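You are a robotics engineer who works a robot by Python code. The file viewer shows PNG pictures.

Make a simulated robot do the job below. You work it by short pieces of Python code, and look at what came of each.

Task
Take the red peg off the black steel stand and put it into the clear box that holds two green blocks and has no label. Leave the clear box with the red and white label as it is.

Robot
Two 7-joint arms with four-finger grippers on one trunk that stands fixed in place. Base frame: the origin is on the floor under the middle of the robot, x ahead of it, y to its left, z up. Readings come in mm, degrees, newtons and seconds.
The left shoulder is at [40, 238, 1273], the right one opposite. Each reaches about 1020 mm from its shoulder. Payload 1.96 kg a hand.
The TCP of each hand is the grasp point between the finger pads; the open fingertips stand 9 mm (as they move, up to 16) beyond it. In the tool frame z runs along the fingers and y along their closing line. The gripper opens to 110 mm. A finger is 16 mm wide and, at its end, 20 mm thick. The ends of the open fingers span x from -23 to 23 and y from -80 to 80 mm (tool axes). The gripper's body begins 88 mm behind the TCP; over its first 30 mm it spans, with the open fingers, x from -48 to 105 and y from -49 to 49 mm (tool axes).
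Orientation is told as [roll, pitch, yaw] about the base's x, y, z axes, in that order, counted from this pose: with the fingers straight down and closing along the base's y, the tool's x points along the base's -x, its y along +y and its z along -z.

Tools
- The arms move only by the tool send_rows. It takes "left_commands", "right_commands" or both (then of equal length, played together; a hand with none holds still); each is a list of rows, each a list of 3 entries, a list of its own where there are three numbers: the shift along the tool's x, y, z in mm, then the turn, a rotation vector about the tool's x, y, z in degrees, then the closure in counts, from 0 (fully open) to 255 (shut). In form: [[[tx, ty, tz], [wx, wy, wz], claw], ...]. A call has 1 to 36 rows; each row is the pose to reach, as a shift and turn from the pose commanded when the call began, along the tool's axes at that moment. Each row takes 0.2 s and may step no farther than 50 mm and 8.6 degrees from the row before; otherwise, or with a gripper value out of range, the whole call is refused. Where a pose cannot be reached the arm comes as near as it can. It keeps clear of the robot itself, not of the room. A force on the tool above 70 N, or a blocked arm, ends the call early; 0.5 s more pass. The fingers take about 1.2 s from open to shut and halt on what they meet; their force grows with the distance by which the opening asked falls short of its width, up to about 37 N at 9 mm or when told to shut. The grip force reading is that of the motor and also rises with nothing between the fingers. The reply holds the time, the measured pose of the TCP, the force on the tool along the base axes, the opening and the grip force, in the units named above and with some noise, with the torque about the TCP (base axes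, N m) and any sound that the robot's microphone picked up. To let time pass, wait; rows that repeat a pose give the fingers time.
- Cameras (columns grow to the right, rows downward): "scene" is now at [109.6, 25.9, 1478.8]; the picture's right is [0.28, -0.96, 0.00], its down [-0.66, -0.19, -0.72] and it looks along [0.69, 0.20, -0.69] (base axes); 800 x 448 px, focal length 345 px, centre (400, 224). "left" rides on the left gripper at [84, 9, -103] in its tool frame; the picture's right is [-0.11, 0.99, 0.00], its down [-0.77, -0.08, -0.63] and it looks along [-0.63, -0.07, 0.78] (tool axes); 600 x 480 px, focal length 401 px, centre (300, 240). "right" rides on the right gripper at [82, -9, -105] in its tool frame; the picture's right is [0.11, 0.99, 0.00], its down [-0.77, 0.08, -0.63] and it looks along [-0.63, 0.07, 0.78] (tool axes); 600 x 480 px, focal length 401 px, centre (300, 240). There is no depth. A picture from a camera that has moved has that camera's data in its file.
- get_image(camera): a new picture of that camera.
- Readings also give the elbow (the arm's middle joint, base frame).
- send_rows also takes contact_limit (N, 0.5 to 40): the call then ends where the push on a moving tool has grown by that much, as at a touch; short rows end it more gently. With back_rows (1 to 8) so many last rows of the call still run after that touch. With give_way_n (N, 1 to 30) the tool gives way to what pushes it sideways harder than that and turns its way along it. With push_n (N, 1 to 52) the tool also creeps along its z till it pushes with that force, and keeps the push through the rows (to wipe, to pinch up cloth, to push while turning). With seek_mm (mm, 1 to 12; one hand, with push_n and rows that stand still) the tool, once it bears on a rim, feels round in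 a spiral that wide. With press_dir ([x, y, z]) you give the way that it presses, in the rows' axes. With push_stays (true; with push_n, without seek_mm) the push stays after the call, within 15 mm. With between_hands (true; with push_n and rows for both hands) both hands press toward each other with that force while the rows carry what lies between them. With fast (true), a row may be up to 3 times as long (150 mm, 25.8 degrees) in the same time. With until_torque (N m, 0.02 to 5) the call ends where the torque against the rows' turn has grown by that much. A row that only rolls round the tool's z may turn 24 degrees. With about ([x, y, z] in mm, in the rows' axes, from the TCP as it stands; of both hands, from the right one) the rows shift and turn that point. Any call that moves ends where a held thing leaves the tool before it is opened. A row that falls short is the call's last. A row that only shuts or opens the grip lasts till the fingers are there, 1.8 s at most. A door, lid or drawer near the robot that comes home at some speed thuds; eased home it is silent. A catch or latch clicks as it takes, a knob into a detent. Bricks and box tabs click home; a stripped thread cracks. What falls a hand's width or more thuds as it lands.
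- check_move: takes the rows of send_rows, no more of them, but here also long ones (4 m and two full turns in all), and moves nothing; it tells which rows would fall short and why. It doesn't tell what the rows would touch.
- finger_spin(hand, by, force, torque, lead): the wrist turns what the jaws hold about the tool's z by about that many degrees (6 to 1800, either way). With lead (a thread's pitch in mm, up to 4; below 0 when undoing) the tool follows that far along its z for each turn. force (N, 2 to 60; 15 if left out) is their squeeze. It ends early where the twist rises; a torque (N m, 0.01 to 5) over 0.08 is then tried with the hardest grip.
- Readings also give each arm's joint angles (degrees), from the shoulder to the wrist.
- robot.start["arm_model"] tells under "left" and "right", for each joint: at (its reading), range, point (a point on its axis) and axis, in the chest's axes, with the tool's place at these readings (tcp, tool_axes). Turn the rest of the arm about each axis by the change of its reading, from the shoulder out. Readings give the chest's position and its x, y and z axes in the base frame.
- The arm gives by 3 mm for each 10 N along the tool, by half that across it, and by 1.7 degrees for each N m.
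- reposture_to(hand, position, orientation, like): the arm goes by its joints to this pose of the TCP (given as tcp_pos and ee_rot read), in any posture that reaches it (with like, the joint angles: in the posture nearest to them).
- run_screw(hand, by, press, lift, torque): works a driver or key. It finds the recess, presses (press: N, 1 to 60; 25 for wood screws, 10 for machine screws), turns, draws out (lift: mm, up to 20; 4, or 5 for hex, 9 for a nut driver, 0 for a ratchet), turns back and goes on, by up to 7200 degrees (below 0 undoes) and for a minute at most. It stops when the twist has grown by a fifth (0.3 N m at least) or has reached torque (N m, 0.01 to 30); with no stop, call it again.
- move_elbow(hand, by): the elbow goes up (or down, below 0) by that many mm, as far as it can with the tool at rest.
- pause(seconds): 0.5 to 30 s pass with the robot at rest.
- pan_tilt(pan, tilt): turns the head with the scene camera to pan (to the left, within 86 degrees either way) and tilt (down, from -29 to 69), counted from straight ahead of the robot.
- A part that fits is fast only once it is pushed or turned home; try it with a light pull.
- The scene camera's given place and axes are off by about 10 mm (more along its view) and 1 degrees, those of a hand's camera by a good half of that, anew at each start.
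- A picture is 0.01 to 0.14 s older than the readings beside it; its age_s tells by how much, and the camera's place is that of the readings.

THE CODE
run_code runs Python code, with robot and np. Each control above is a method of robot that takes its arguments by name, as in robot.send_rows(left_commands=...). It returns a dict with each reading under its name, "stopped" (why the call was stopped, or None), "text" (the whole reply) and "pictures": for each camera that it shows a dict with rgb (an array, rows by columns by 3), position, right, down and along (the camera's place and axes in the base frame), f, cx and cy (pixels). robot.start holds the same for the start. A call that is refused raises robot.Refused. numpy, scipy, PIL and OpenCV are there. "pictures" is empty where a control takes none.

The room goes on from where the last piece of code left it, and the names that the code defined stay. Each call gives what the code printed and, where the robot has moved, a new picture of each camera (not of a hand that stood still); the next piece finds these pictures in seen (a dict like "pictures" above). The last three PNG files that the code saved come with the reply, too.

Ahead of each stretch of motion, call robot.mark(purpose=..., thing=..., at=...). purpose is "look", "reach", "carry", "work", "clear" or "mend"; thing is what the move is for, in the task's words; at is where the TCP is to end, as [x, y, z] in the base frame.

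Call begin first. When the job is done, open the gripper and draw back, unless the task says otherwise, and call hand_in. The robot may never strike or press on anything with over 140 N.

Request:
begin()

```text
The code runs in /workdir/runs/start0.
t: 0.0
left_tcp_pos: [313.3, 185.9, 1336.5]
left_ee_rot: [-0.1, 0.2, 12.5]
left_contact_force: [0.6, -0.4, -0.2]
left_wrist_torque: [0.0, 0.01, 0.01]
left_grip_width: 110.1
left_gripper_force: 0.0
left_joint angles: [116.5, 41.4, -64.3, 129.9, -95.8, 135.6, -118.1]
left_elbow: [347.6, 509.6, 1442.3]
right_tcp_pos: [351.7, -101.0, 1288.3]
right_ee_rot: [0.1, 0.0, 12.3]
right_contact_force: [-0.2, 0.5, 0.0]
right_wrist_torque: [0.0, 0.02, 0.01]
right_grip_width: 109.9
right_gripper_force: 0.0
right_joint angles: [115.8, 30.9, -75.0, 127.1, -96.2, 120.5, -131.8]
right_elbow: [393.7, -436.5, 1454.3]
chest position: [0.4, 0.0, 1272.5]
chest axes: [[1.0, 0.0, 0.0], [0.0, 1.0, 0.0], [0.0, 0.0, 1.0]]
head pan, tilt: [16.2, 43.7]
at 0 s; pictures: scene, right, left
```

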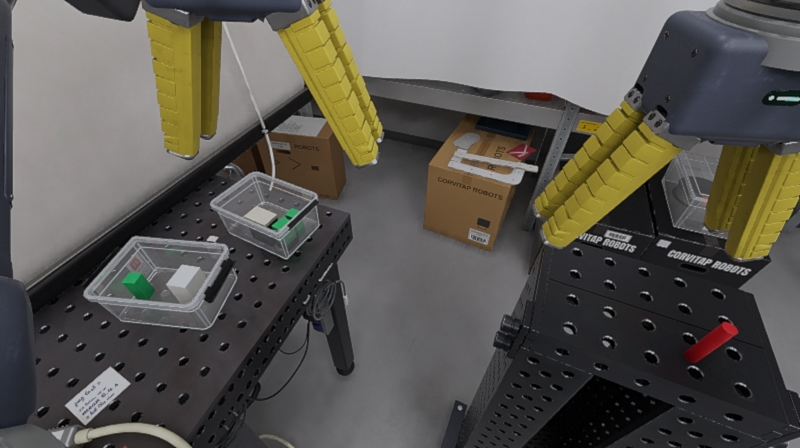

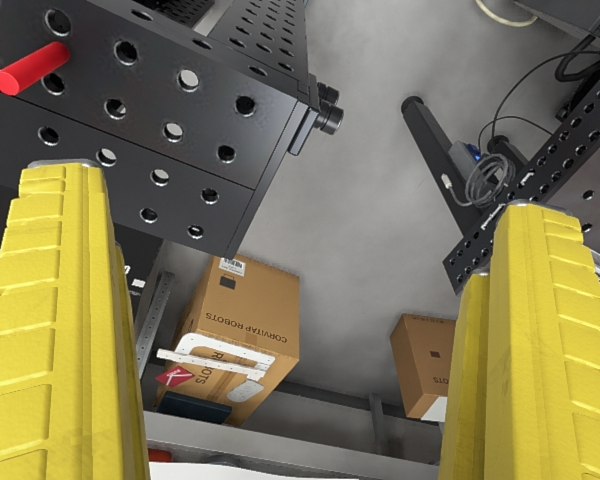

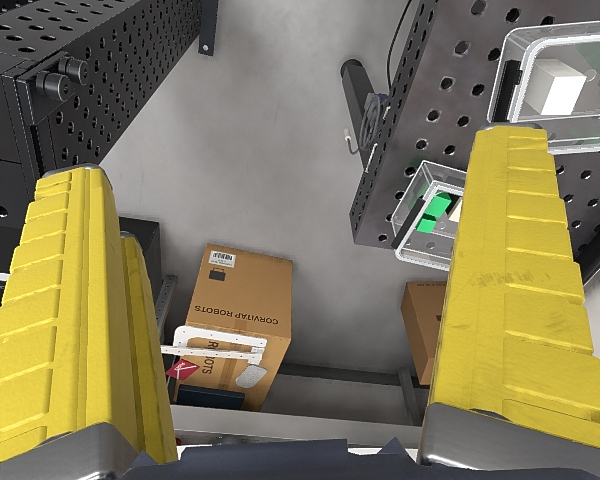

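```python
from PIL import Image
import json
st=robot.start
print(st.keys())
P=st['pictures']
for k,v in P.items():
    print(k,{a:(b if a!='rgb' else b.shape) for a,b in v.items()})
def crop(p,box,s,name):
    im=Image.fromarray(p['rgb']).crop(box); im=im.resize((im.width*s,im.height*s),Image.BICUBIC); im.save(name)
crop(P['scene'],(60,150,360,440),4,'a.png')
crop(P['scene'],(600,120,800,420),4,'b.png')
crop(P['left'],(370,0,600,290),4,'c.png')
print(st['arm_model'])
```

```text
dict_keys(['stopped', 'text', 't', 'left_tcp_pos', 'left_ee_rot', 'left_contact_force', 'left_wrist_torque', 'left_grip_width', 'left_gripper_force', 'left_joint angles', 'left_elbow', 'right_tcp_pos', 'right_ee_rot', 'right_contact_force', 'right_wrist_torque', 'right_grip_width', 'right_gripper_force', 'right_joint angles', 'right_elbow', 'chest position', 'chest axes', 'head pan, tilt', 'pictures', 'arm_model'])
scene {'position': array([ 109.6,   25.9, 1478.8]), 'right': array([ 0.2782, -0.9605,  0.    ]), 'down': array([-0.6634, -0.1922, -0.7232]), 'along': array([ 0.6946,  0.2012, -0.6906]), 'f': 344.6, 'cx': 400.0, 'cy': 224.0, 'age_s': 0.114, 'rgb': (448, 800, 3)}
right {'position': array([ 273. , -127.6, 1393.9]), 'right': array([-3.139e-01,  9.495e-01,  8.000e-04]), 'down': array([0.738 , 0.2435, 0.6293]), 'along': array([ 0.5972,  0.1981, -0.7771]), 'f': 401.3, 'cx': 300.0, 'cy': 240.0, 'age_s': 0.116, 'rgb': (480, 600, 3)}
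left {'position': array([ 230.2,  177.1, 1438.9]), 'right': array([-0.1125,  0.9937, -0.0025]), 'down': array([0.7722, 0.0891, 0.6292]), 'along': array([ 0.6254,  0.0689, -0.7773]), 'f': 401.3, 'cx': 300.0, 'cy': 240.0, 'age_s': 0.142, 'rgb': (480, 600, 3)}
{'left': {'at': [116.5, 41.37, -64.29, 129.86, -95.83, 135.57, -118.09], 'range': [[-66.0, 170.0], [-23.0, 147.0], [-147.0, 147.0], [2.0, 144.0], [-164.0, 164.0], [-164.0, 164.0], [-172.0, 172.0]], 'point': [[40.0, 161.1, 0.0], [40.0, 238.3, 0.0], [129.2, 326.1, 44.4], [348.4, 508.4, 169.8], [354.0, 407.3, 223.7], [314.3, 187.1, 290.9], [314.3, 187.0, 235.9]], 'axis': [[0.0, -1.0, 0.0], [-0.4462, 0.0, 0.895], [-0.6716, -0.6609, -0.3348], [0.6586, -0.3255, -0.6785], [0.1698, 0.9426, -0.2874], [0.6586, 0.5639, 0.4983], [0.0011, 0.002, 1.0]], 'slides': [False, False, False, False, False, False, False], 'tcp': [314.1, 186.6, 63.0], 'tool_axes': [[-0.9765, -0.2157, 0.0015], [-0.2157, 0.9765, -0.0017], [-0.0011, -0.002, -1.0]]}, 'right': {'at': [115.78, 30.87, -75.02, 127.14, -96.2, 120.52, -131.81], 'range': [[-66.0, 170.0], [-23.0, 147.0], [-147.0, 147.0], [2.0, 144.0], [-164.0, 164.0], [-164.0, 164.0], [-172.0, 172.0]], 'point': [[40.0, -161.1, 0.0], [40.0, -238.3, 0.0], [142.6, -306.4, 49.6], [393.1, -437.9, 180.0], [398.1, -328.2, 213.3], [351.3, -101.5, 244.1], [351.3, -101.4, 189.1]], 'axis': [[0.0, -1.0, 0.0], [0.4349, 0.0, -0.9005], [0.7729, -0.5131, 0.3733], [-0.5395, -0.2218, 0.8122], [-0.2004, 0.9708, 0.132], [-0.7538, 0.4275, -0.499], [-0.0008, 0.0013, -1.0]], 'slides': [False, False, False, False, False, False, False], 'tcp': [351.1, -101.2, 16.3], 'tool_axes': [[-0.9771, -0.2127, 0.0005], [-0.2127, 0.9771, 0.0014], [-0.0008, 0.0013, -1.0]]}}
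at 0 s; pictures: a.png, b.png, c.png
```

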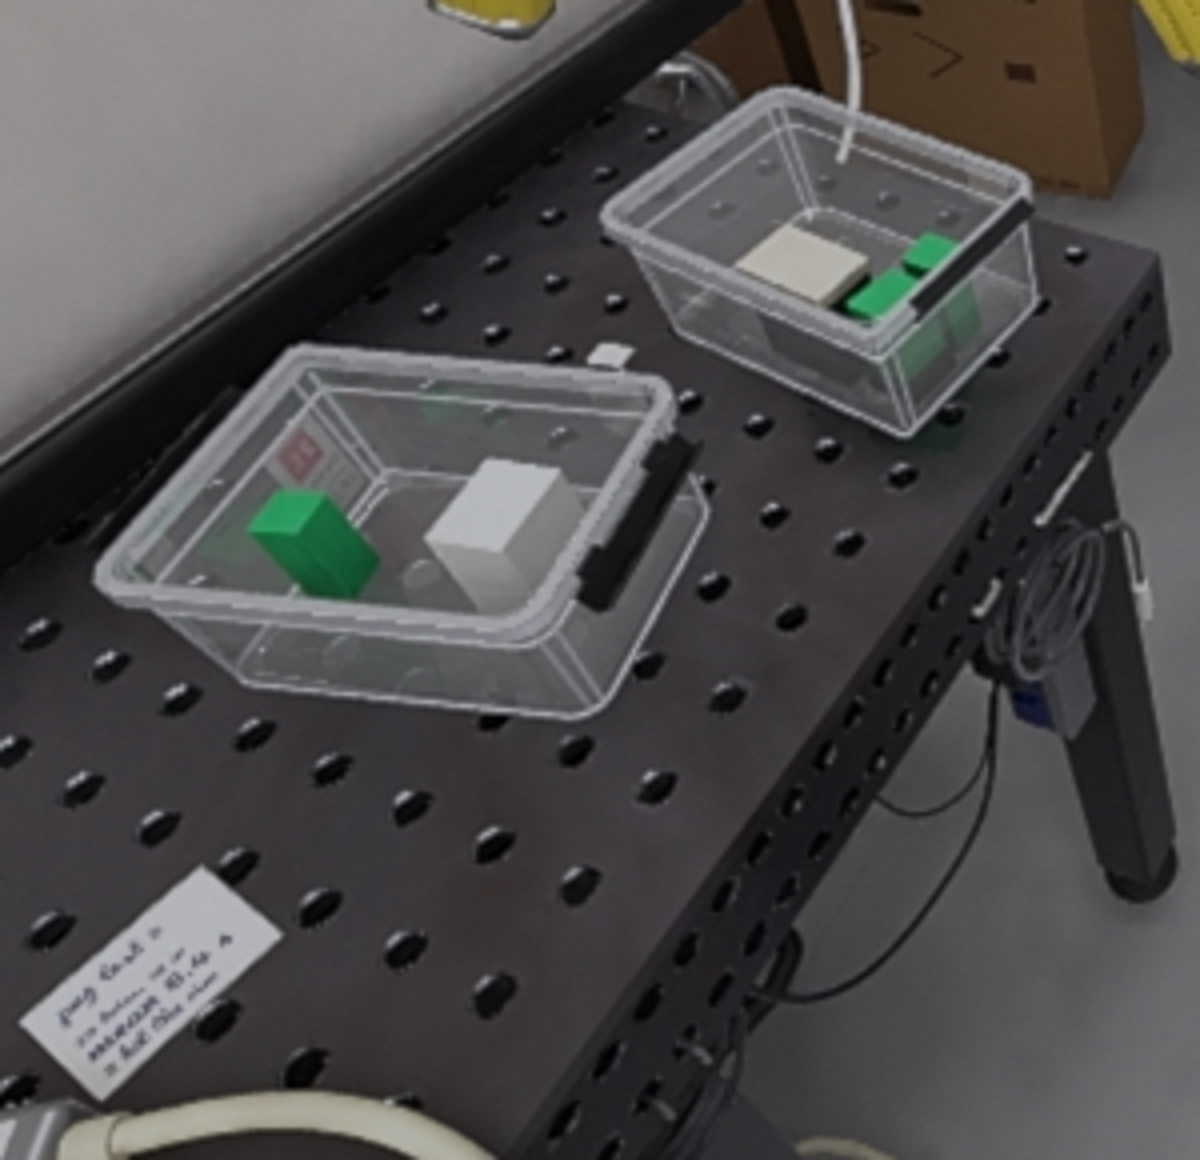

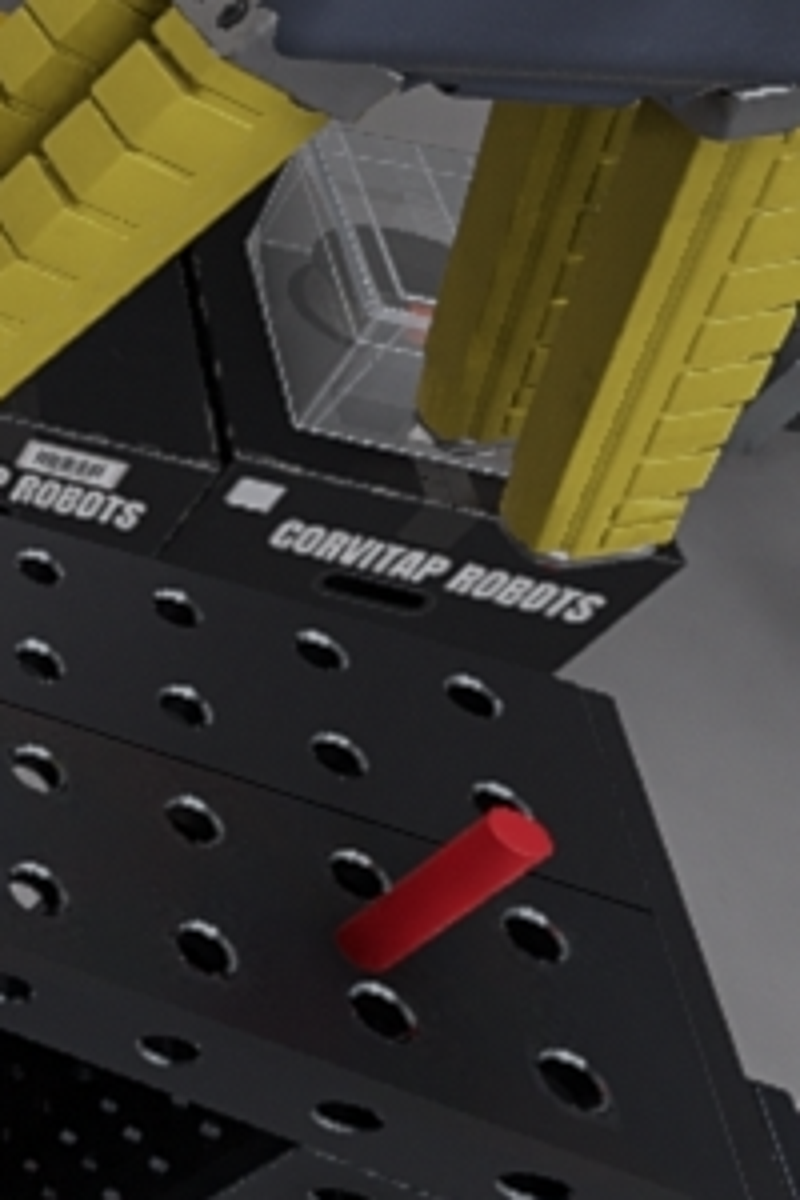

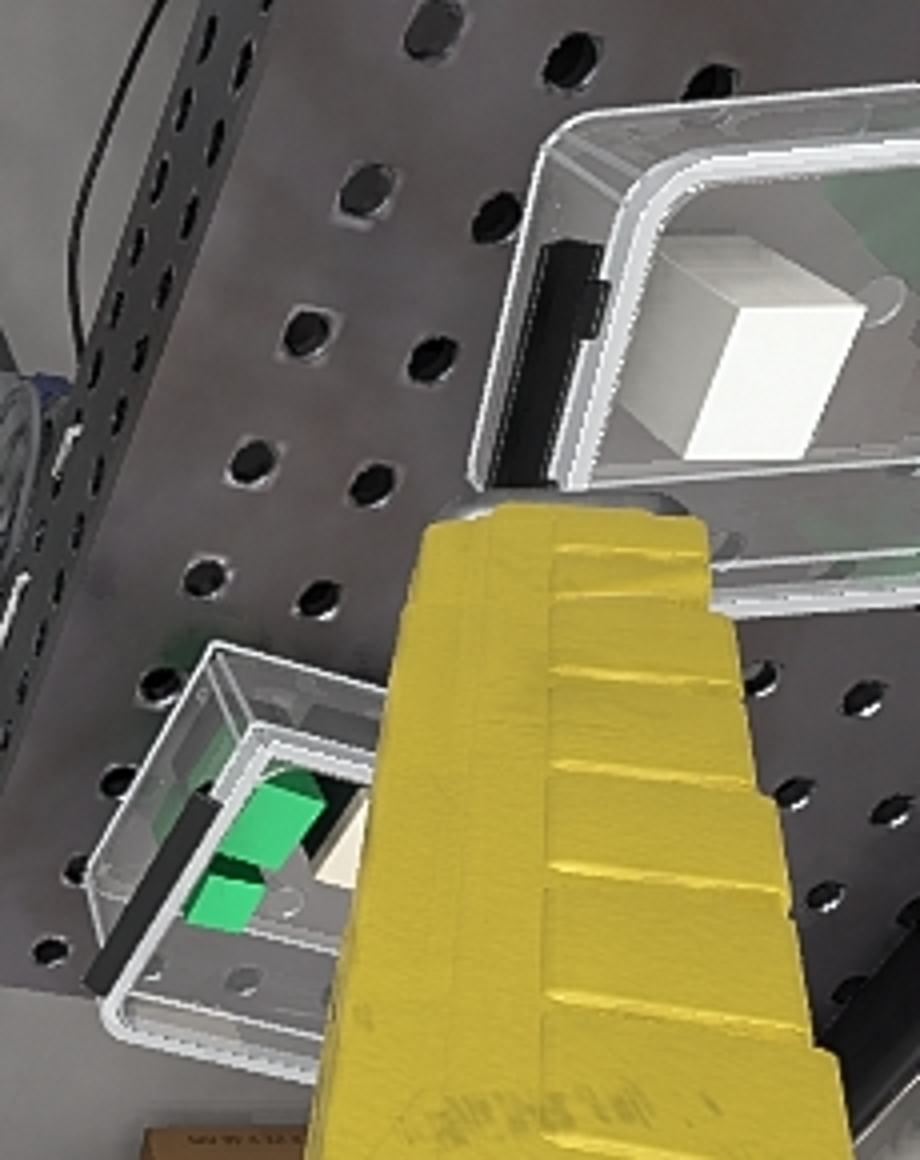

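```python
def ray(p,u,v):
    d=p['along']+p['right']*(u-p['cx'])/p['f']+p['down']*(v-p['cy'])/p['f']
    return np.array(p['position'],float),d/np.linalg.norm(d)
def tri(*obs):
    A=np.zeros((3,3));b=np.zeros(3);rs=[]
    for p,u,v in obs:
        o,d=ray(p,u,v);M=np.eye(3)-np.outer(d,d);A+=M;b+=M@o;rs.append((o,M))
    x=np.linalg.solve(A,b)
    return x.round(1),[round(float(np.linalg.norm(M@(x-o))),1) for o,M in rs]
def onz(p,u,v,z):
    o,d=ray(p,u,v);return (o+d*(z-o[2])/d[2]).round(1)
def proj(p,x):
    r=np.array(x,float)-p['position'];z=r@p['along']
    return np.array([p['cx']+p['f']*(r@p['right'])/z,p['cy']+p['f']*(r@p['down'])/z]).round(1)
S,L,R=P['scene'],P['left'],P['right']
print('peg top',tri((S,730,329.5),(R,8,84)))
print('peg base',tri((S,691,356),(R,58,53)))
print('far box bottom near corner',tri((S,60+905/4,150+436/4),(L,370+215/4,645/4)))
print('far box rim near corner',tri((S,60+875/4,150+345/4),(L,370+255/4,730/4)))
print('far box rim far-right corner',tri((S,60+1028/4,150+182/4),(L,370+108/4,1025/4)))
print('table corner',tri((S,60+1158/4,150+253/4),(L,355,243)))
print('white block corner',tri((S,60+500/4,150+552/4),(L,370+742/4,308/4)))
print('white block corner',tri((S,60+560/4,150+468/4),(L,370+686/4,458/4)))
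crop(S,(190,0,400,280),4,'a.png')
crop(R,(0,0,200,160),5,'b.png')
crop(S,(200,160,330,270),8,'c.png')
```

```text
peg top (array([ 430.1, -300.9, 1094.2]), [1.4, 1.4])
peg base (array([ 425.8, -295.1, 1025.1]), [0.7, 0.7])
far box bottom near corner (array([462.4, 360.6, 969.9]), [4.5, 4.5])
far box rim near corner (array([ 448.6,  347.8, 1049.5]), [5.2, 5.2])
far box rim far-right corner (array([ 567.2,  336. , 1046.9]), [8.9, 8.9])
table corner (array([621.4, 299.5, 960.8]), [10.1, 10.1])
white block corner (array([ 323.8,  437.1, 1035. ]), [0.3, 0.3])
white block corner (array([ 357.9,  432.9, 1047.2]), [1.1, 1.1])
at 0 s; pictures: a.png, b.png, c.png
```

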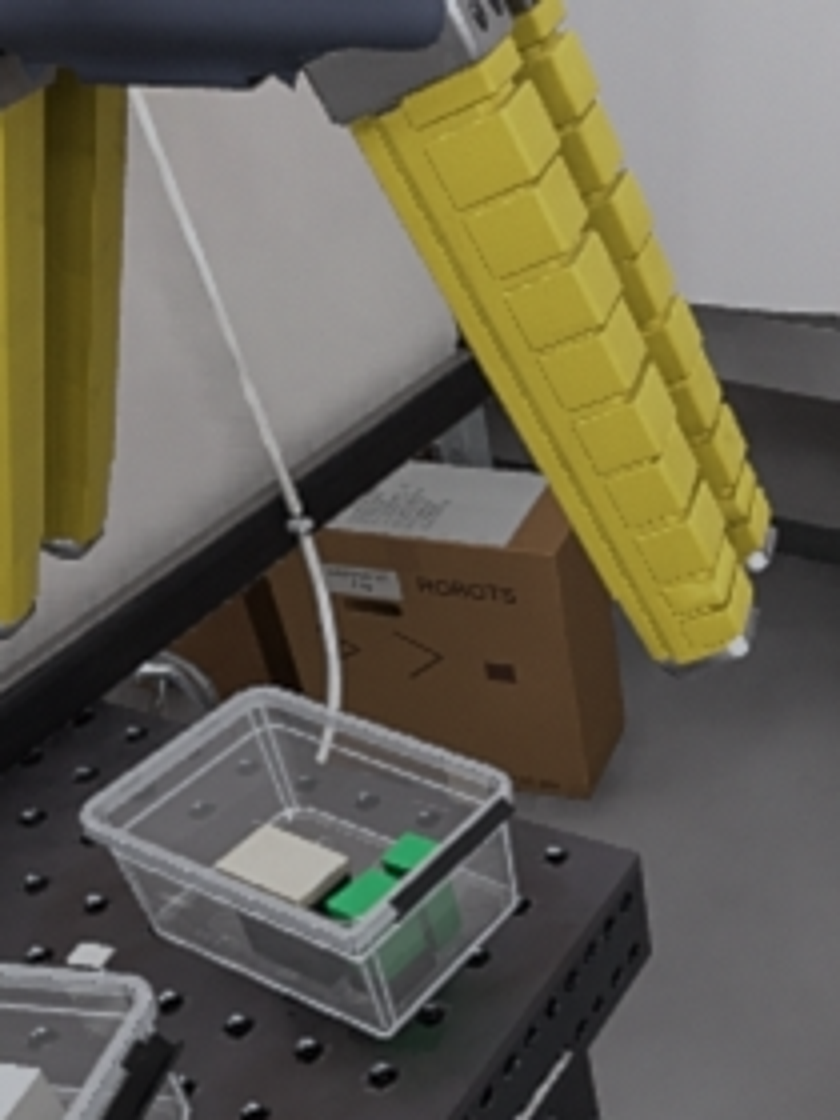

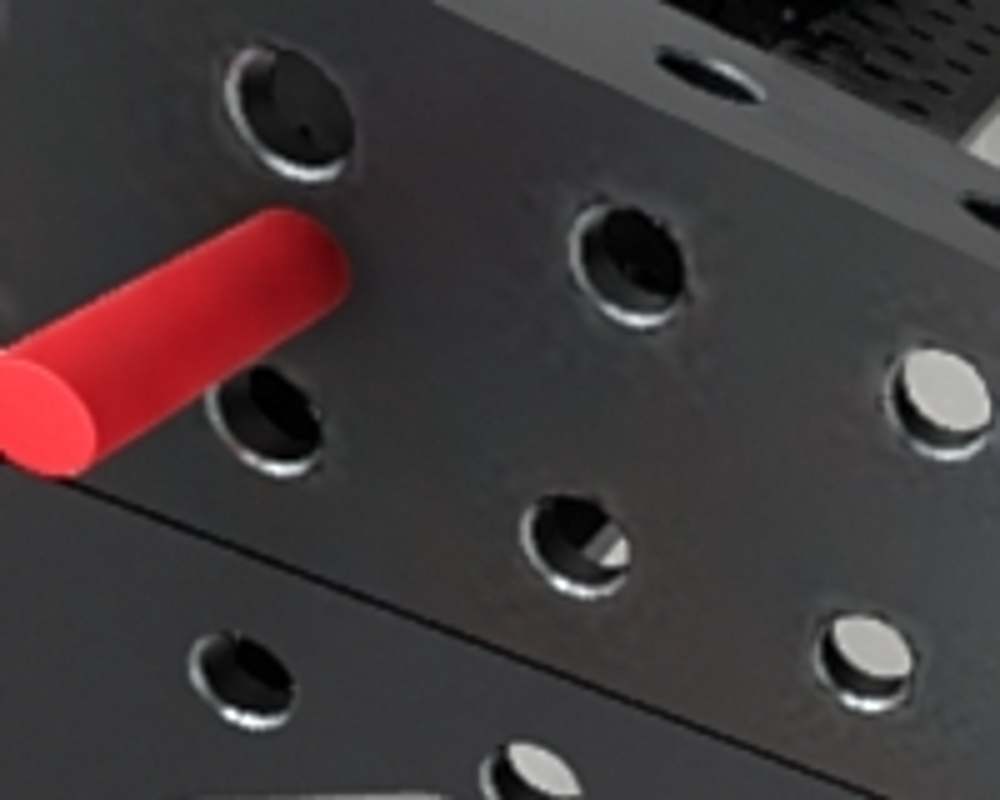

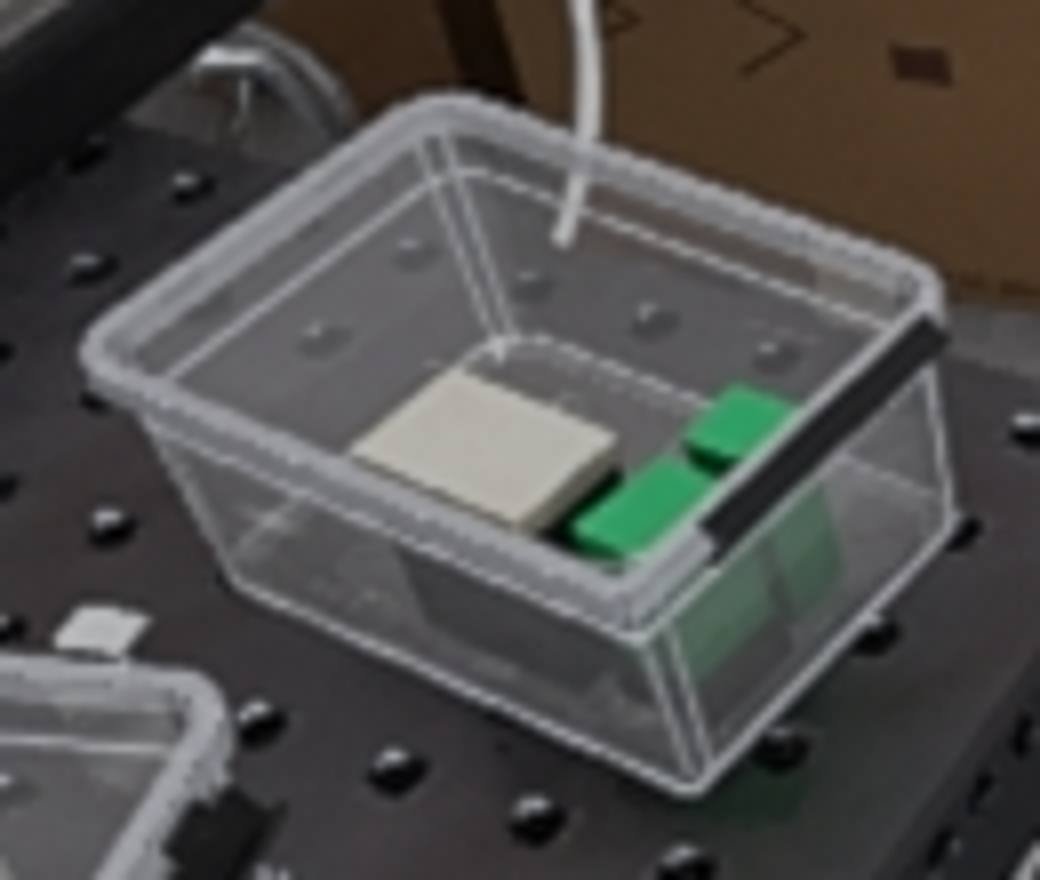

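```python
def c8(x,y): return 200+x/8,160+y/8
for n,(x,y) in dict(nearR=(635,615),nearL=(85,355),farL=(450,95),farR=(940,285)).items():
    print('rim',n,onz(S,*c8(x,y),1048))
for n,(x,y) in dict(nearR=(692,795),nearL=(235,580),farL=(515,340),farR=(955,520)).items():
    print('bot',n,onz(S,*c8(x,y),967))
print('beige top',[onz(S,*c8(x,y),1015) for x,y in [(352,452),(460,368),(617,437),(522,522)]])
# table holes pitch
for x,y in [(579,885),(655,787),(727,696),(791,617),(848,541),(902,474),(493,995),(493,845),(410,805),(331,768),(254,733)]:
    print(onz(S,60+x/4,150+y/4,965))
print('green1',tri((S,*c8(742,387)),(L,370+236/4,930/4)))
print('green2',tri((S,*c8(572,527)),(L,370+326/4,803/4)))
print('green2b',tri((S,*c8(668,455)),(L,370+277/4,870/4)))
print('beige',tri((S,*c8(617,437)),(L,370+315/4,878/4)))
for z in (1000,1050,1100,1150):
    print('rail',z,onz(S,40,300,z),onz(S,310,100,z),onz(S,265,131,z))
help(robot.check_move)
```

```text
rim nearR [ 453.2  344.2 1048. ]
rim nearL [ 494.   516.8 1048. ]
rim farL [ 612.8  493.6 1048. ]
rim farR [ 575.6  331.  1048. ]
bot nearR [467.5 359.  967. ]
bot nearL [500.1 511.4 967. ]
bot farL [606.4 494.7 967. ]
bot farR [573.3 340.2 967. ]
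beige top [array([ 510.3,  465.9, 1015. ]), array([ 546. ,  458.2, 1015. ]), array([ 533.7,  405.4, 1015. ]), array([ 499.9,  411.3, 1015. ])]
[239.9 366.8 965. ]
[280.8 364.  965. ]
[323.2 360.6 965. ]
[364.  356.6 965. ]
[406.5 354.5 965. ]
[448.1 350.6 965. ]
[198.6 369.9 965. ]
[243.7 408.5 965. ]
[248.  450.9 965. ]
[251.8 492.7 965. ]
[255.4 534.7 965. ]
green1 (array([ 526.3,  367.6, 1041.6]), [7.7, 7.7])
green2 (array([ 474.3,  379.8, 1042.1]), [5.2, 5.2])
green2b (array([ 503. ,  374.1, 1039.2]), [6.9, 6.9])
beige (array([ 499.7,  383.4, 1045.8]), [6.4, 6.4])
rail 1000 [ 254.7  680.5 1000. ] [1067.1  605.8 1000. ] [ 848.6  634.1 1000. ]
rail 1050 [ 239.6  612.1 1050. ] [ 967.1  545.2 1050. ] [ 771.4  570.6 1050. ]
rail 1100 [ 224.4  543.8 1100. ] [ 867.1  484.7 1100. ] [ 694.2  507.1 1100. ]
rail 1150 [ 209.3  475.4 1150. ] [ 767.1  424.1 1150. ] [ 617.1  443.6 1150. ]
Help on function call in module __main__:

call(**given)
at 0 s; pictures: none, as the robot has not moved
```

```python
hs=[(38,567),(177,607),(321,649),(473,695),(38,660),(186,705),(339,754),(37,769),(193,820),(359,874),(534,934),(35,886),(204,946),(381,1011),(571,1080)]
for x,y in hs: print(onz(S,600+x/4,120+y/4,1025))
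print()
for x,y in [(58,23),(125.5,53),(188,80),(245,105.5),(53.5,83),(115,109),(173,132),(226.5,154),(48.5,136),(106.5,157.5),(160,178),(210,197),(148.5,216),(195,233)]:
    print(onz(R,x,y,1025))
im=Image.fromarray(S['rgb']).resize((1600,896),Image.BICUBIC)
im=Image.fromarray((255*(np.array(im)/255.)**0.6).astype(np.uint8));im.save('a.png')
```

```text
[ 575.9 -212.1 1025. ]
[ 568.6 -264.6 1025. ]
[ 561.1 -316.  1025. ]
[ 552.7 -367.1 1025. ]
[ 523.3 -205.1 1025. ]
[ 516.1 -257.6 1025. ]
[ 507.9 -308.5 1025. ]
[ 469.  -197.6 1025. ]
[ 461.8 -249.2 1025. ]
[ 454.8 -300.9 1025. ]
[ 446.5 -351.6 1025. ]
[ 418.  -190.1 1025. ]
[ 410.4 -242.2 1025. ]
[ 402.2 -293.  1025. ]
[ 394.3 -343.9 1025. ]

[ 400.9 -294.6 1025. ]
[ 407.3 -240.7 1025. ]
[ 413.1 -186.4 1025. ]
[ 419.7 -132.7 1025. ]
[ 453.6 -300.7 1025. ]
[ 461.  -247.4 1025. ]
[ 467. -193. 1025.]
[ 473.8 -138.9 1025. ]
[ 509.3 -308.  1025. ]
[ 515.8 -253.6 1025. ]
[ 523.  -199.6 1025. ]
[ 530.  -145.5 1025. ]
[ 577.  -206.8 1025. ]
[ 584.9 -153.1 1025. ]
at 0 s; pictures: a.png
```

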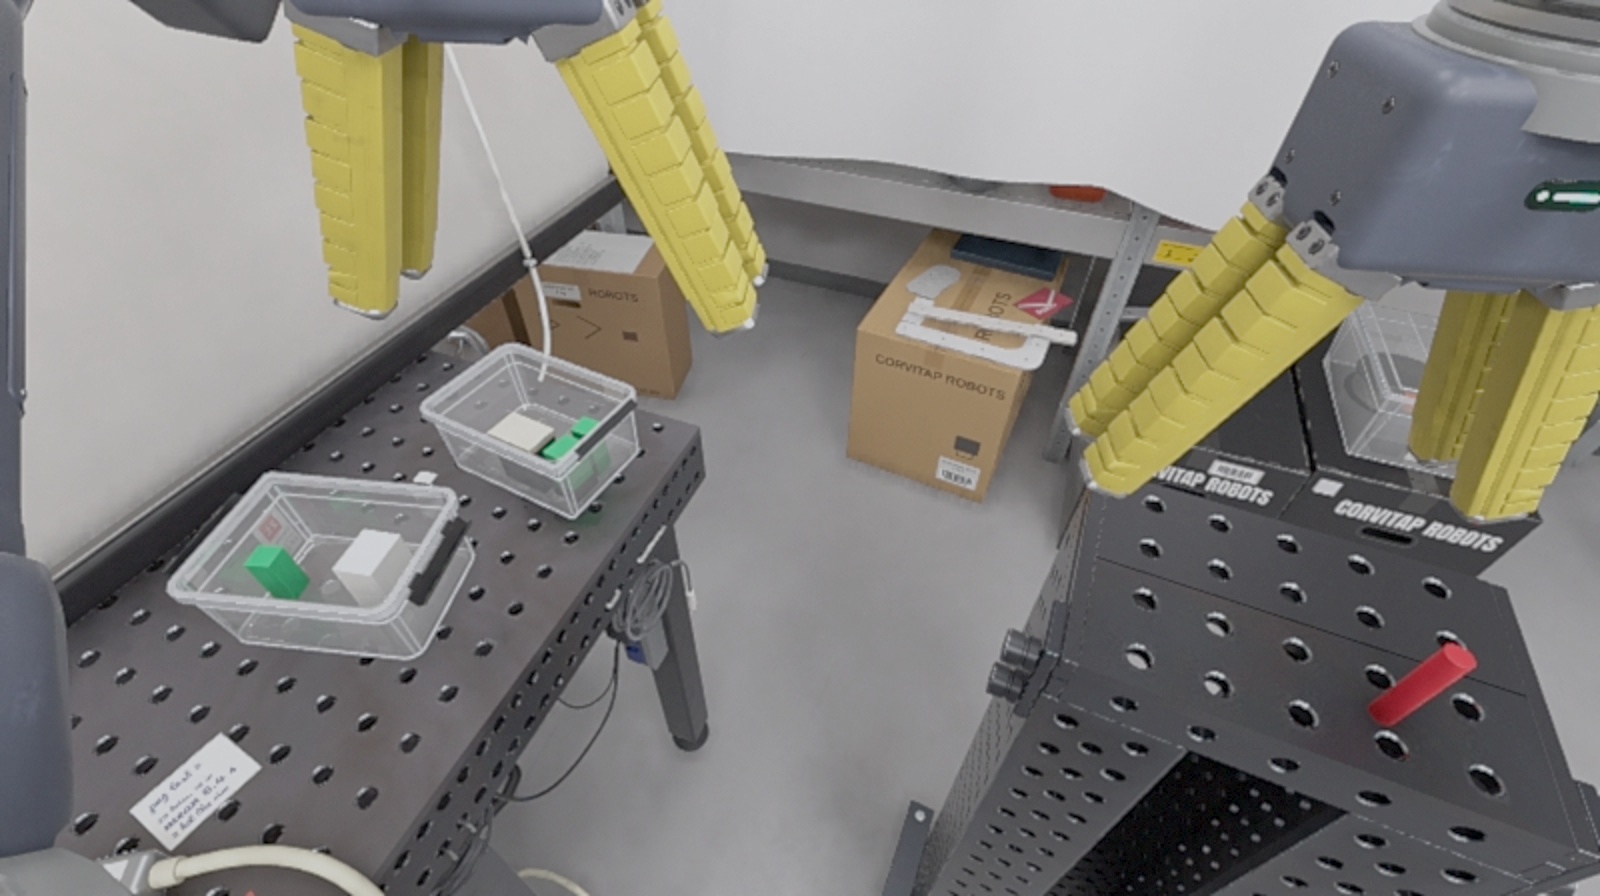

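```python
for z in (965,870):
  print(z)
  for x,y in [(433,30),(366,190),(307,334),(253,461),(205,578),(160,684),(118,780),(50,951),(570,60),(497,217),(433,359),(372,485),(318,599)]:
    print(onz(L,370+x/4,y/4,z))
  print()
  for x,y in [(579,885),(655,787),(727,696),(791,617),(848,541),(902,474),(950,414),(1076,254)]:
    print(onz(S,60+x/4,150+y/4,z))
print('leg foot',tri((S,345,368),(L,351,68)), tri((S,345,368),(R,411,105)),tri((L,351,68),(R,411,105)))
print('table corner',tri((S,60+1158/4,150+253/4),(R,459,296)),tri((L,355,243),(R,459,296)))
crop(R,(400,60,600,320),4,'a.png')
```

```text
965
[283.3 367.3 965. ]
[322.2 364.  965. ]
[361.3 361.1 965. ]
[399.6 357.7 965. ]
[438.4 354.8 965. ]
[477.2 351.4 965. ]
[515.6 347.6 965. ]
[592.9 342.5 965. ]
[285.9 405.4 965. ]
[324.8 402.4 965. ]
[364. 400. 965.]
[402.8 396.3 965. ]
[441.4 393.  965. ]

[239.9 366.8 965. ]
[280.8 364.  965. ]
[323.2 360.6 965. ]
[364.  356.6 965. ]
[406.5 354.5 965. ]
[448.1 350.6 965. ]
[488.6 347.1 965. ]
[614.9 337.1 965. ]
870
[293.9 405.4 870. ]
[340.7 401.5 870. ]
[387.6 398.  870. ]
[433.5 393.9 870. ]
[480.2 390.4 870. ]
[526.7 386.4 870. ]
[572.8 381.8 870. ]
[665.6 375.6 870. ]
[297.  451.2 870. ]
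[343.7 447.6 870. ]
[390.8 444.7 870. ]
[437.4 440.3 870. ]
[483.7 436.3 870. ]

[264.  429.9 870. ]
[312.5 426.5 870. ]
[362.7 422.4 870. ]
[411.  417.8 870. ]
[461.4 415.2 870. ]
[510.7 410.7 870. ]
[558.7 406.5 870. ]
[708.3 394.7 870. ]
leg foot (array([516.9, 331.9, 382.9]), [5.5, 5.5]) (array([659.9, 427.4, -20.1]), [16.2, 16.2]) (array([615.6, 386. ,  49.8]), [13.3, 13.3])
table corner (array([716.4, 339. , 870.9]), [5.2, 5.2]) (array([697.1, 329.8, 869.9]), [10.6, 10.6])
at 0 s; pictures: a.png
```

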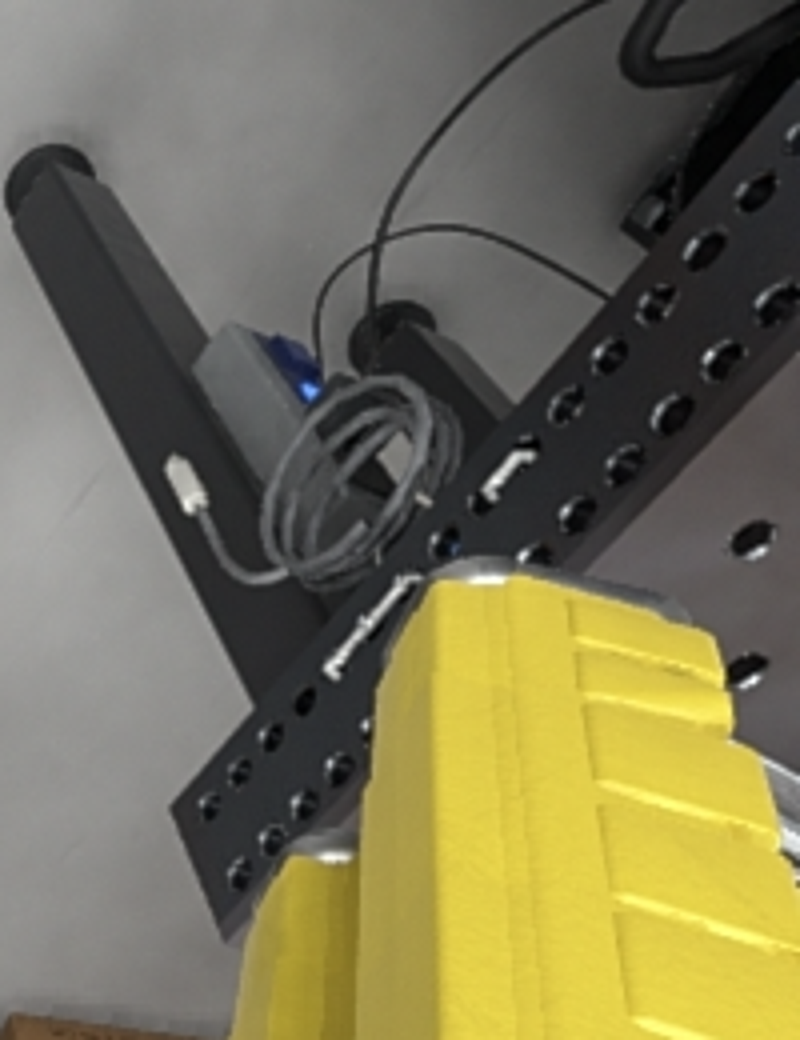

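```python
robot.mark(purpose="look",thing="red peg on the black steel stand",at=st['left_tcp_pos'])
r=robot.pan_tilt(pan=-42,tilt=42)
print(r['text'])
S2=robot.get_image(camera='scene')['pictures']['scene']
def big(p,name,s=2,g=0.7,box=None):
    im=Image.fromarray(p['rgb'])
    if box: im=im.crop(box)
    im=im.resize((im.width*s,im.height*s),Image.BICUBIC)
    Image.fromarray((255*(np.array(im)/255.)**g).astype(np.uint8)).save(name)
big(S2,'a.png')
```

```text
t: 1.7
left_tcp_pos: [313.3, 186.0, 1336.5]
left_ee_rot: [-0.1, 0.2, 12.5]
left_contact_force: [-0.8, -0.3, -0.4]
left_wrist_torque: [0.01, 0.03, -0.02]
left_grip_width: 110.1
left_gripper_force: 0.1
left_joint angles: [116.5, 41.4, -64.3, 129.9, -95.8, 135.6, -118.1]
left_elbow: [347.6, 509.6, 1442.3]
right_tcp_pos: [351.7, -101.0, 1288.3]
right_ee_rot: [0.1, 0.0, 12.3]
right_contact_force: [0.2, 0.7, 0.0]
right_wrist_torque: [0.0, 0.04, -0.01]
right_grip_width: 109.9
right_gripper_force: 0.0
right_joint angles: [115.8, 30.9, -75.0, 127.1, -96.2, 120.5, -131.8]
right_elbow: [393.7, -436.5, 1454.3]
chest position: [0.4, 0.0, 1272.5]
chest axes: [[1.0, 0.0, 0.0], [0.0, 1.0, 0.0], [0.0, 0.0, 1.0]]
head pan, tilt: [-42.0, 42.0]
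at 2 s; pictures: scene, a.png
```

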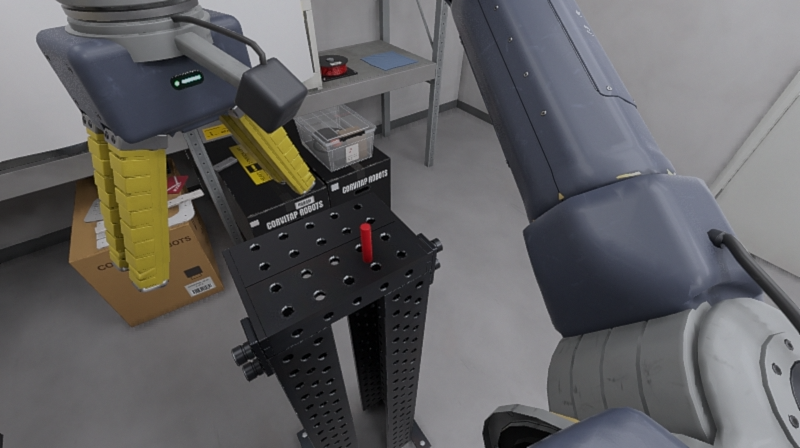

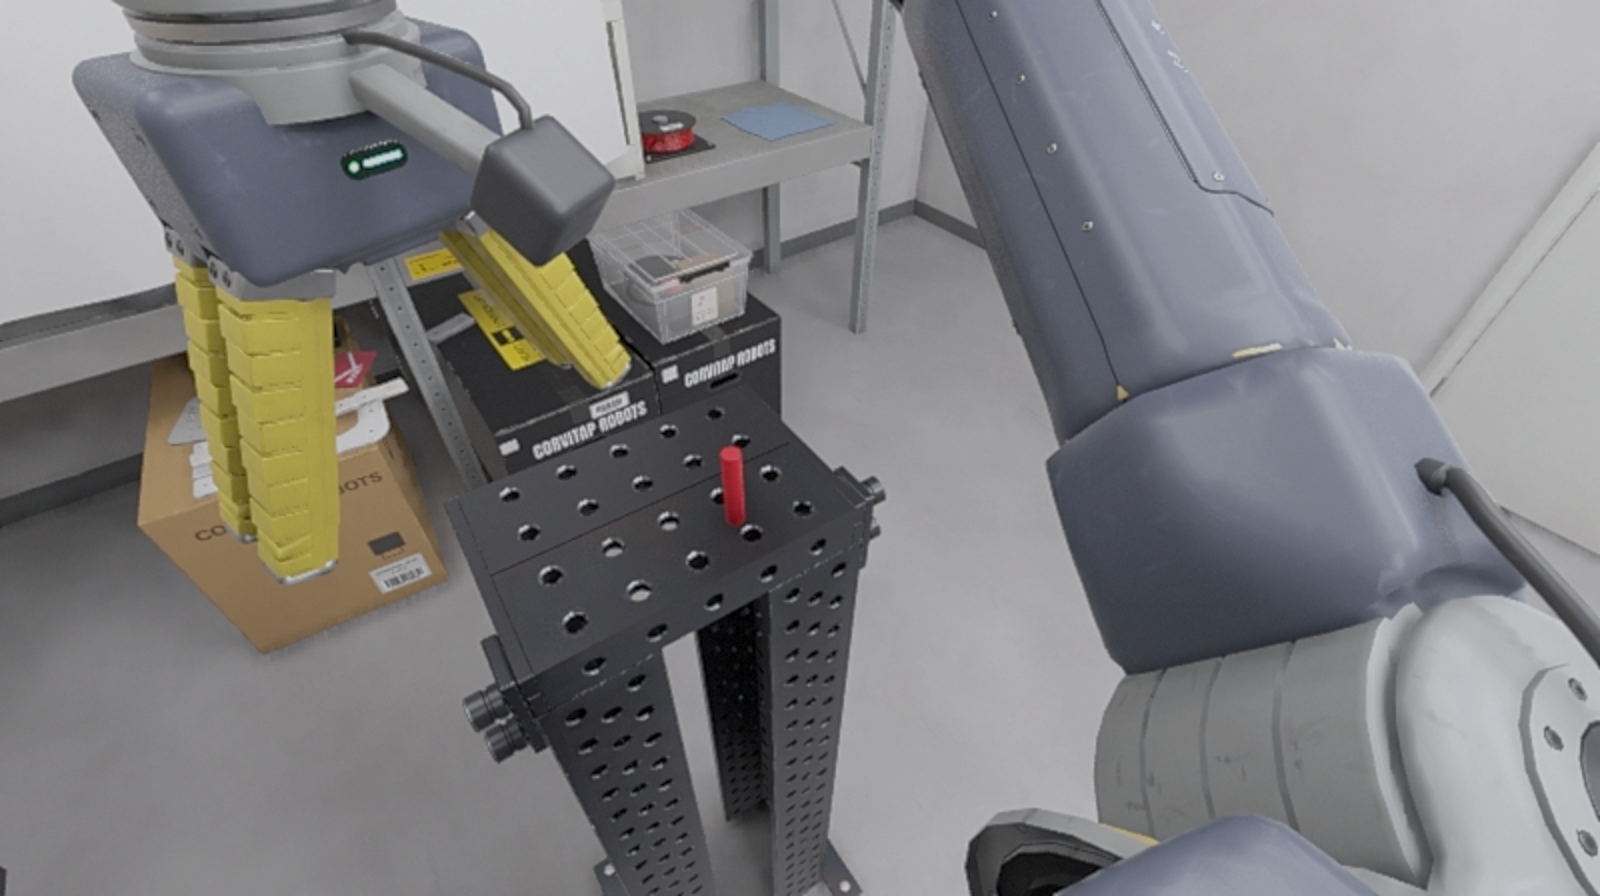

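```python
from scipy.optimize import least_squares
from scipy.spatial.transform import Rotation as Rot
obs=[] # (camname,pic,kind,key,u,v)
s2={(0,0):(574,623),(0,1):(639,591),(0,2):(697,560),(0,3):(752,533),(0,4):(803,508),(1,0):(552,575),(1,1):(613,547),(1,2):(668,520),(1,4):(769,473),(2,0):(529,532),(2,1):(588,506),(2,2):(642,483),(2,3):(693,461),(2,4):(740,440),(3,0):(510,494),(3,1):(567,472),(3,2):(619,451),(3,3):(669,432),(3,4):(715,413)}
for k,(x,y) in s2.items(): obs.append(('scene',S2,'stand',k,x/2,y/2))
for k,(x,y) in zip([(3,1),(3,2),(3,3),(3,4),(2,1),(2,2),(2,3),(1,1),(1,2),(1,3),(1,4),(0,1),(0,2),(0,3),(0,4)],hs): obs.append(('scene',S,'stand',k,600+x/4,120+y/4))
for k,(x,y) in zip([(0,3),(0,2),(0,1),(0,0),(1,3),(1,2),(1,1),(1,0),(2,3),(2,2),(2,1),(2,0),(3,1),(3,0)],[(58,23),(125.5,53),(188,80),(245,105.5),(53.5,83),(115,109),(173,132),(226.5,154),(48.5,136),(106.5,157.5),(160,178),(210,197),(148.5,216),(195,233)]): obs.append(('right',R,'stand',k,x,y))
for k,(x,y) in {(0,0):(1076,254),(3,0):(950,414),(4,0):(902,474),(5,0):(848,541),(6,0):(791,617),(7,0):(727,696),(8,0):(655,787),(9,0):(579,885),(10,0):(493,995),(9,1):(493,845),(9,2):(410,805),(9,3):(331,768),(9,4):(254,733),(9,5):(180,698),(9,6):(109,665),(9,7):(41,633),(4,1):(826,449),(4,2):(757,424),(4,3):(686,400),(4,6):(495,332),(4,7):(431,311)}.items(): obs.append(('scene',S,'table',k,60+x/4,150+y/4))
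for k,(x,y) in {(0,0):(50,951),(2,0):(118,780),(3,0):(160,684),(4,0):(205,578),(5,0):(253,461),(6,0):(307,334),(7,0):(366,190),(8,0):(433,30),(8,1):(570,60),(7,1):(497,217),(6,1):(433,359),(5,1):(372,485),(4,1):(318,599)}.items(): obs.append(('left',L,'table',k,370+x/4,y/4))
obs+= [('scene',S,'tcorner',0,60+1158/4,150+253/4),('left',L,'tcorner',0,355,243),('right',R,'tcorner',0,457,296)]
obs+= [('scene',S,'pegtop',0,730,329.3),('right',R,'pegtop',0,7.5,83.5),('scene',S2,'pegtop',0,365.5,226.7)]
def corr(p,e):
    A=np.array([p['right'],p['down'],p['along']]).T
    A2=A@Rot.from_rotvec(np.radians(e[3:6])).as_matrix()
    q=dict(p);q['position']=p['position']+A@e[:3];q['right'],q['down'],q['along']=A2.T
    return q
CI={'scene':0,'left':6,'right':12}
def point(x,kind,k):
    if kind=='stand':
        a=np.radians(x[21]);ex=np.array([np.cos(a),np.sin(a),0]);ey=np.array([-np.sin(a),np.cos(a),0])
        return x[18:21]+ex*(k[0]*x[22]+(x[23] if k[0]>1 else 0))-ey*k[1]*x[22]
    if kind=='table':
        a=np.radians(x[27]);ex=np.array([np.cos(a),np.sin(a),0]);ey=np.array([-np.sin(a),np.cos(a),0])
        return x[24:27]-ex*k[0]*x[28]+ey*k[1]*x[28]
    if kind=='tcorner': return np.array([x[29],x[30],x[26]])
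    if kind=='pegtop': return x[31:34]
    if kind=='pegbase': return np.array([x[31],x[32],x[20]])
def pj(p,x):
    r=np.array(x,float)-p['position'];z=r@p['along']
    return np.array([p['cx']+p['f']*(r@p['right'])/z,p['cy']+p['f']*(r@p['down'])/z])
def res(x,ps=1.0):
    out=[]
    for c,p,kind,k,u,v in obs:
        out+=list((pj(corr(p,x[CI[c]:CI[c]+6]),point(x,kind,k))-[u,v])/0.7)
    out+=list(x[0:6]/[6,6,10,.6,.6,.6])+list(x[6:12]/[3.5,3.5,6,.35,.35,.35])+list(x[12:18]/[3.5,3.5,6,.35,.35,.35])
    out+=[(x[22]-50)/ps,(x[28]-50)/ps]
    return np.array(out)
x0=np.r_[np.zeros(18),420,-133,1040,-8,50,0,700,390,860,-4,50,720,340,430,-300,1100]
for ps in (20,0.3):
    f=least_squares(res,x0,args=(ps,));X=f.x
    np.set_printoptions(suppress=True,precision=2,linewidth=150)
    print(ps,f.cost,X[:18].reshape(3,6),X[18:24],X[24:31],X[31:],sep='\n')
    print('sd',np.sqrt(np.diag(np.linalg.inv(f.jac.T@f.jac)))[18:])
big(S2,'a.png',10,1,(340,210,400,280))
```

```text
20
26.940497221496344
[[-2.41 -0.44  3.97 -1.11  0.1  -0.98]
 [ 1.48  5.44 -6.75 -0.62  0.23  0.31]
 [ 2.08 -6.35  4.04  0.2   0.24  0.26]]
[ 401.57 -129.4  1051.71   -7.08   49.08    1.28]
[694.2  390.83 855.81  -4.44  49.09 712.31 340.81]
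[ 406.63 -276.87 1122.25]
sd [4.66 2.13 6.27 0.24 0.63 0.39 9.67 6.61 9.96 0.24 0.76 9.86 6.12 5.06 4.03 6.19]
0.3
27.91536681935446
[[-2.38 -1.24  5.01 -1.1   0.07 -1.  ]
 [ 2.7   6.45 -4.15 -0.72  0.34  0.4 ]
 [-0.18 -5.21  7.02  0.16  0.18  0.2 ]]
[ 407.43 -131.14 1045.03   -7.06   49.87    1.32]
[705.4  397.71 845.23  -4.41  49.94 723.81 346.84]
[ 412.42 -280.78 1116.92]
sd [2.09 1.74 4.02 0.24 0.26 0.4  3.73 3.5  4.85 0.24 0.27 3.99 3.54 2.93 2.86 4.84]
at 2 s; pictures: a.png
```

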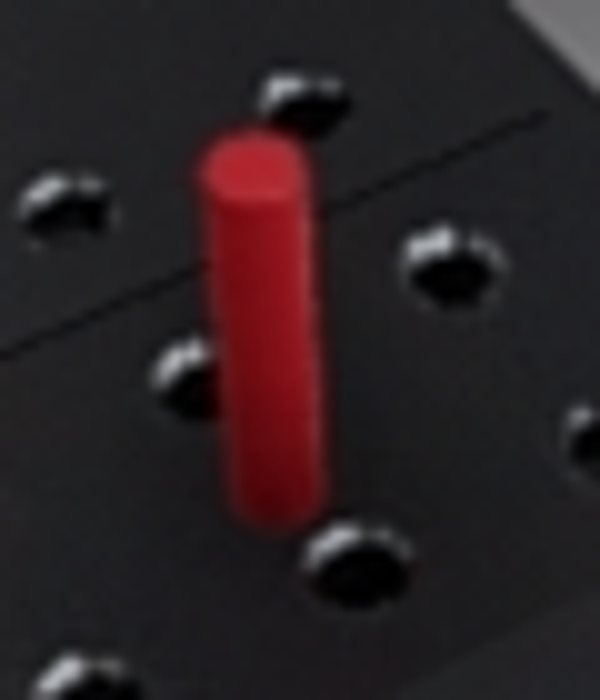

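```python
Sc,Lc,Rc,S2c=corr(S,X[0:6]),corr(L,X[6:12]),corr(R,X[12:18]),corr(S2,X[0:6])
print('bottom near corner',tri((Sc,*c8(692,795)),(Lc,370+215/4,645/4)))
print('rim near corner',tri((Sc,60+875/4,150+345/4),(Lc,370+255/4,730/4)))
print('rim far-right corner',tri((Sc,60+1028/4,150+182/4),(Lc,370+108/4,1025/4)))
print('green1',tri((Sc,*c8(742,387)),(Lc,370+236/4,930/4)))
print('green2',tri((Sc,*c8(572,527)),(Lc,370+326/4,803/4)))
print('beige',tri((Sc,*c8(617,437)),(Lc,370+315/4,878/4)))
for n,(x,y) in dict(nearR=(635,615),nearL=(85,355),farL=(450,95),farR=(940,285)).items():
    print('rim',n,onz(Sc,*c8(x,y),945))
for n,(x,y) in dict(nearR=(692,795),nearL=(235,580),farL=(515,340),farR=(955,520)).items():
    print('bot',n,onz(Sc,*c8(x,y),847))
print('beige top',[onz(Sc,*c8(x,y),915) for x,y in [(352,452),(460,368),(617,437),(522,522)]])
for z in (850,900,950,1000):
    print('rail',z,onz(Sc,40,300,z),onz(Sc,310,100,z),onz(Sc,265,131,z))
R0=np.diag([-1.,1,-1])
def Rm(rpy): return Rot.from_euler('xyz',rpy,degrees=True).as_matrix()@R0
print(Rm(st['left_ee_rot']).T)
cur={h:[np.array(st[h+'_tcp_pos']),Rm(st[h+'_ee_rot'])] for h in('left','right')}
def row(h,p,Rr,c):
    p0,Q=cur[h]
    return [list(map(float,Q.T@(np.array(p)-p0))),list(map(float,Rot.from_matrix(Q.T@Rr).as_rotvec(degrees=True))),int(c)]
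for yaw in (-20,-45,-60):
    r=robot.check_move(left_commands=[row('left',[400,-250,1200],Rm([0,0,yaw]),0),row('left',[412,-281,1097],Rm([0,0,yaw]),0)],right_commands=[row('right',[330,-580,1288],Rm([0,0,-30]),0)]*2)
    print(yaw,r)
```

```text
bottom near corner (array([541.4, 432.9, 831.4]), [0.9, 0.9])
rim near corner (array([520.1, 413.4, 939.6]), [0.0, 0.0])
rim far-right corner (array([673.2, 401.2, 933.1]), [0.6, 0.6])
green1 (array([634.3, 451. , 910.2]), [0.1, 0.1])
green2 (array([565. , 465.6, 912.3]), [0.5, 0.5])
beige (array([603.8, 475.3, 910. ]), [0.1, 0.1])
rim nearR [514.8 407.3 945. ]
rim nearL [557.7 610.5 945. ]
rim farL [698.  582.7 945. ]
rim farR [660.2 391.8 945. ]
bot nearR [530.3 423.5 847. ]
bot nearL [564.6 603.7 847. ]
bot farL [690.5 583.7 847. ]
bot farR [656.5 401.4 847. ]
beige top [array([570.3, 541.5, 915. ]), array([611.9, 532.5, 915. ]), array([599.3, 471.4, 915. ]), array([559.9, 478.3, 915. ])]
rail 850 [279.4 852.  850. ] [1287.5  752.8  850. ] [1020.2  789.2  850. ]
rail 900 [266.2 786.4 900. ] [1193.7  695.1  900. ] [947.8 728.5 900. ]
rail 950 [252.9 720.7 950. ] [1100.   637.3  950. ] [875.3 667.9 950. ]
rail 1000 [ 239.6  655.  1000. ] [1006.2  579.5 1000. ] [ 802.9  607.2 1000. ]
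[[-0.98 -0.22  0.  ]
 [-0.22  0.98 -0.  ]
 [-0.   -0.   -1.  ]]
-20 {'stopped': None, 'text': 'right hand would fall short: row 1, 2 (row 1: joint 1, 7 at its end (1 is at the shoulder); short by 109.0 mm and 9.0 degrees; another posture of the arm reaches the last pose)', 'right hand would fall short': 'row 1, 2 (row 1: joint 1, 7 at its end (1 is at the shoulder); short by 109.0 mm and 9.0 degrees; another posture of the arm reaches the last pose)', 'pictures': {}}
-45 {'stopped': None, 'text': 'right hand would fall short: row 1, 2 (row 1: joint 1, 7 at its end (1 is at the shoulder); short by 109.0 mm and 9.0 degrees; another posture of the arm reaches the last pose)', 'right hand would fall short': 'row 1, 2 (row 1: joint 1, 7 at its end (1 is at the shoulder); short by 109.0 mm and 9.0 degrees; another posture of the arm reaches the last pose)', 'pictures': {}}
-60 {'stopped': None, 'text': 'right hand would fall short: row 1, 2 (row 1: joint 1, 7 at its end (1 is at the shoulder); short by 109.0 mm and 9.0 degrees; another posture of the arm reaches the last pose)', 'right hand would fall short': 'row 1, 2 (row 1: joint 1, 7 at its end (1 is at the shoulder); short by 109.0 mm and 9.0 degrees; another posture of the arm reaches the last pose)', 'pictures': {}}
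at 2 s; pictures: scene
```

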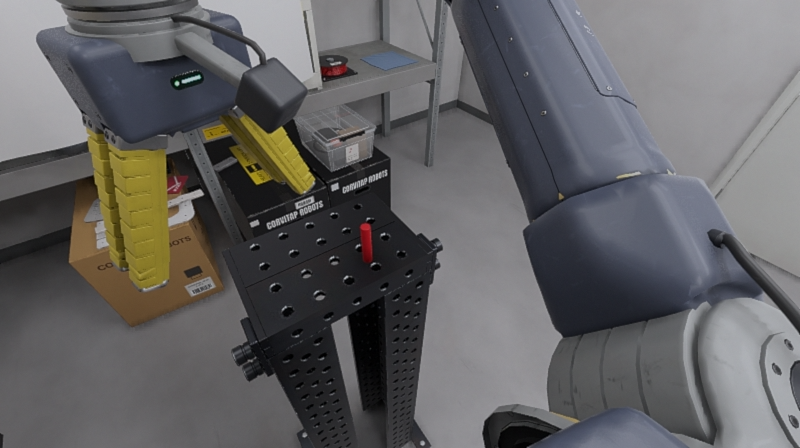

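```python
def ck(**k):
    try: return robot.check_move(**k)['text']
    except robot.Refused as e: return 'REF '+str(e)
for p,yaw in [([400,-560,1260],-50),([400,-560,1220],-60),([350,-560,1200],-60),([430,-560,1288],-50),([380,-600,1200],-60)]:
    print(p,yaw,ck(right_commands=[row('right',p,Rm([0,0,yaw]),0)]))
rr=row('right',[400,-560,1220],Rm([0,0,-60]),0)
for y2 in (-11,20,45,79):
    Lr=[row('left',[400,-250,1200],Rm([0,0,-11]),0),row('left',[412,-281,1097],Rm([0,0,-11]),0),row('left',[412,-281,1150],Rm([0,0,-11]),0),row('left',[640,530,1080],Rm([0,0,y2]),0),row('left',[645,540,905],Rm([0,0,y2]),0)]
    print(y2,ck(left_commands=Lr,right_commands=[rr]*len(Lr)))
```

```text
[400, -560, 1260] -50 every row is in reach
[400, -560, 1220] -60 every row is in reach
[350, -560, 1200] -60 every row is in reach
[430, -560, 1288] -50 every row is in reach
[380, -600, 1200] -60 every row is in reach
-11 left hand would fall short: row 4, 5 (row 4: joint 7 at its end (1 is at the shoulder); short by 194.0 mm and 0.0 degrees; another posture of the arm reaches the last pose)
20 left hand would fall short: row 4 (row 4: joint 7 at its end (1 is at the shoulder); short by 8.0 mm and 0.0 degrees; another posture of the arm reaches the last pose)
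45 every row is in reach
79 every row is in reach
at 2 s; pictures: scene
```

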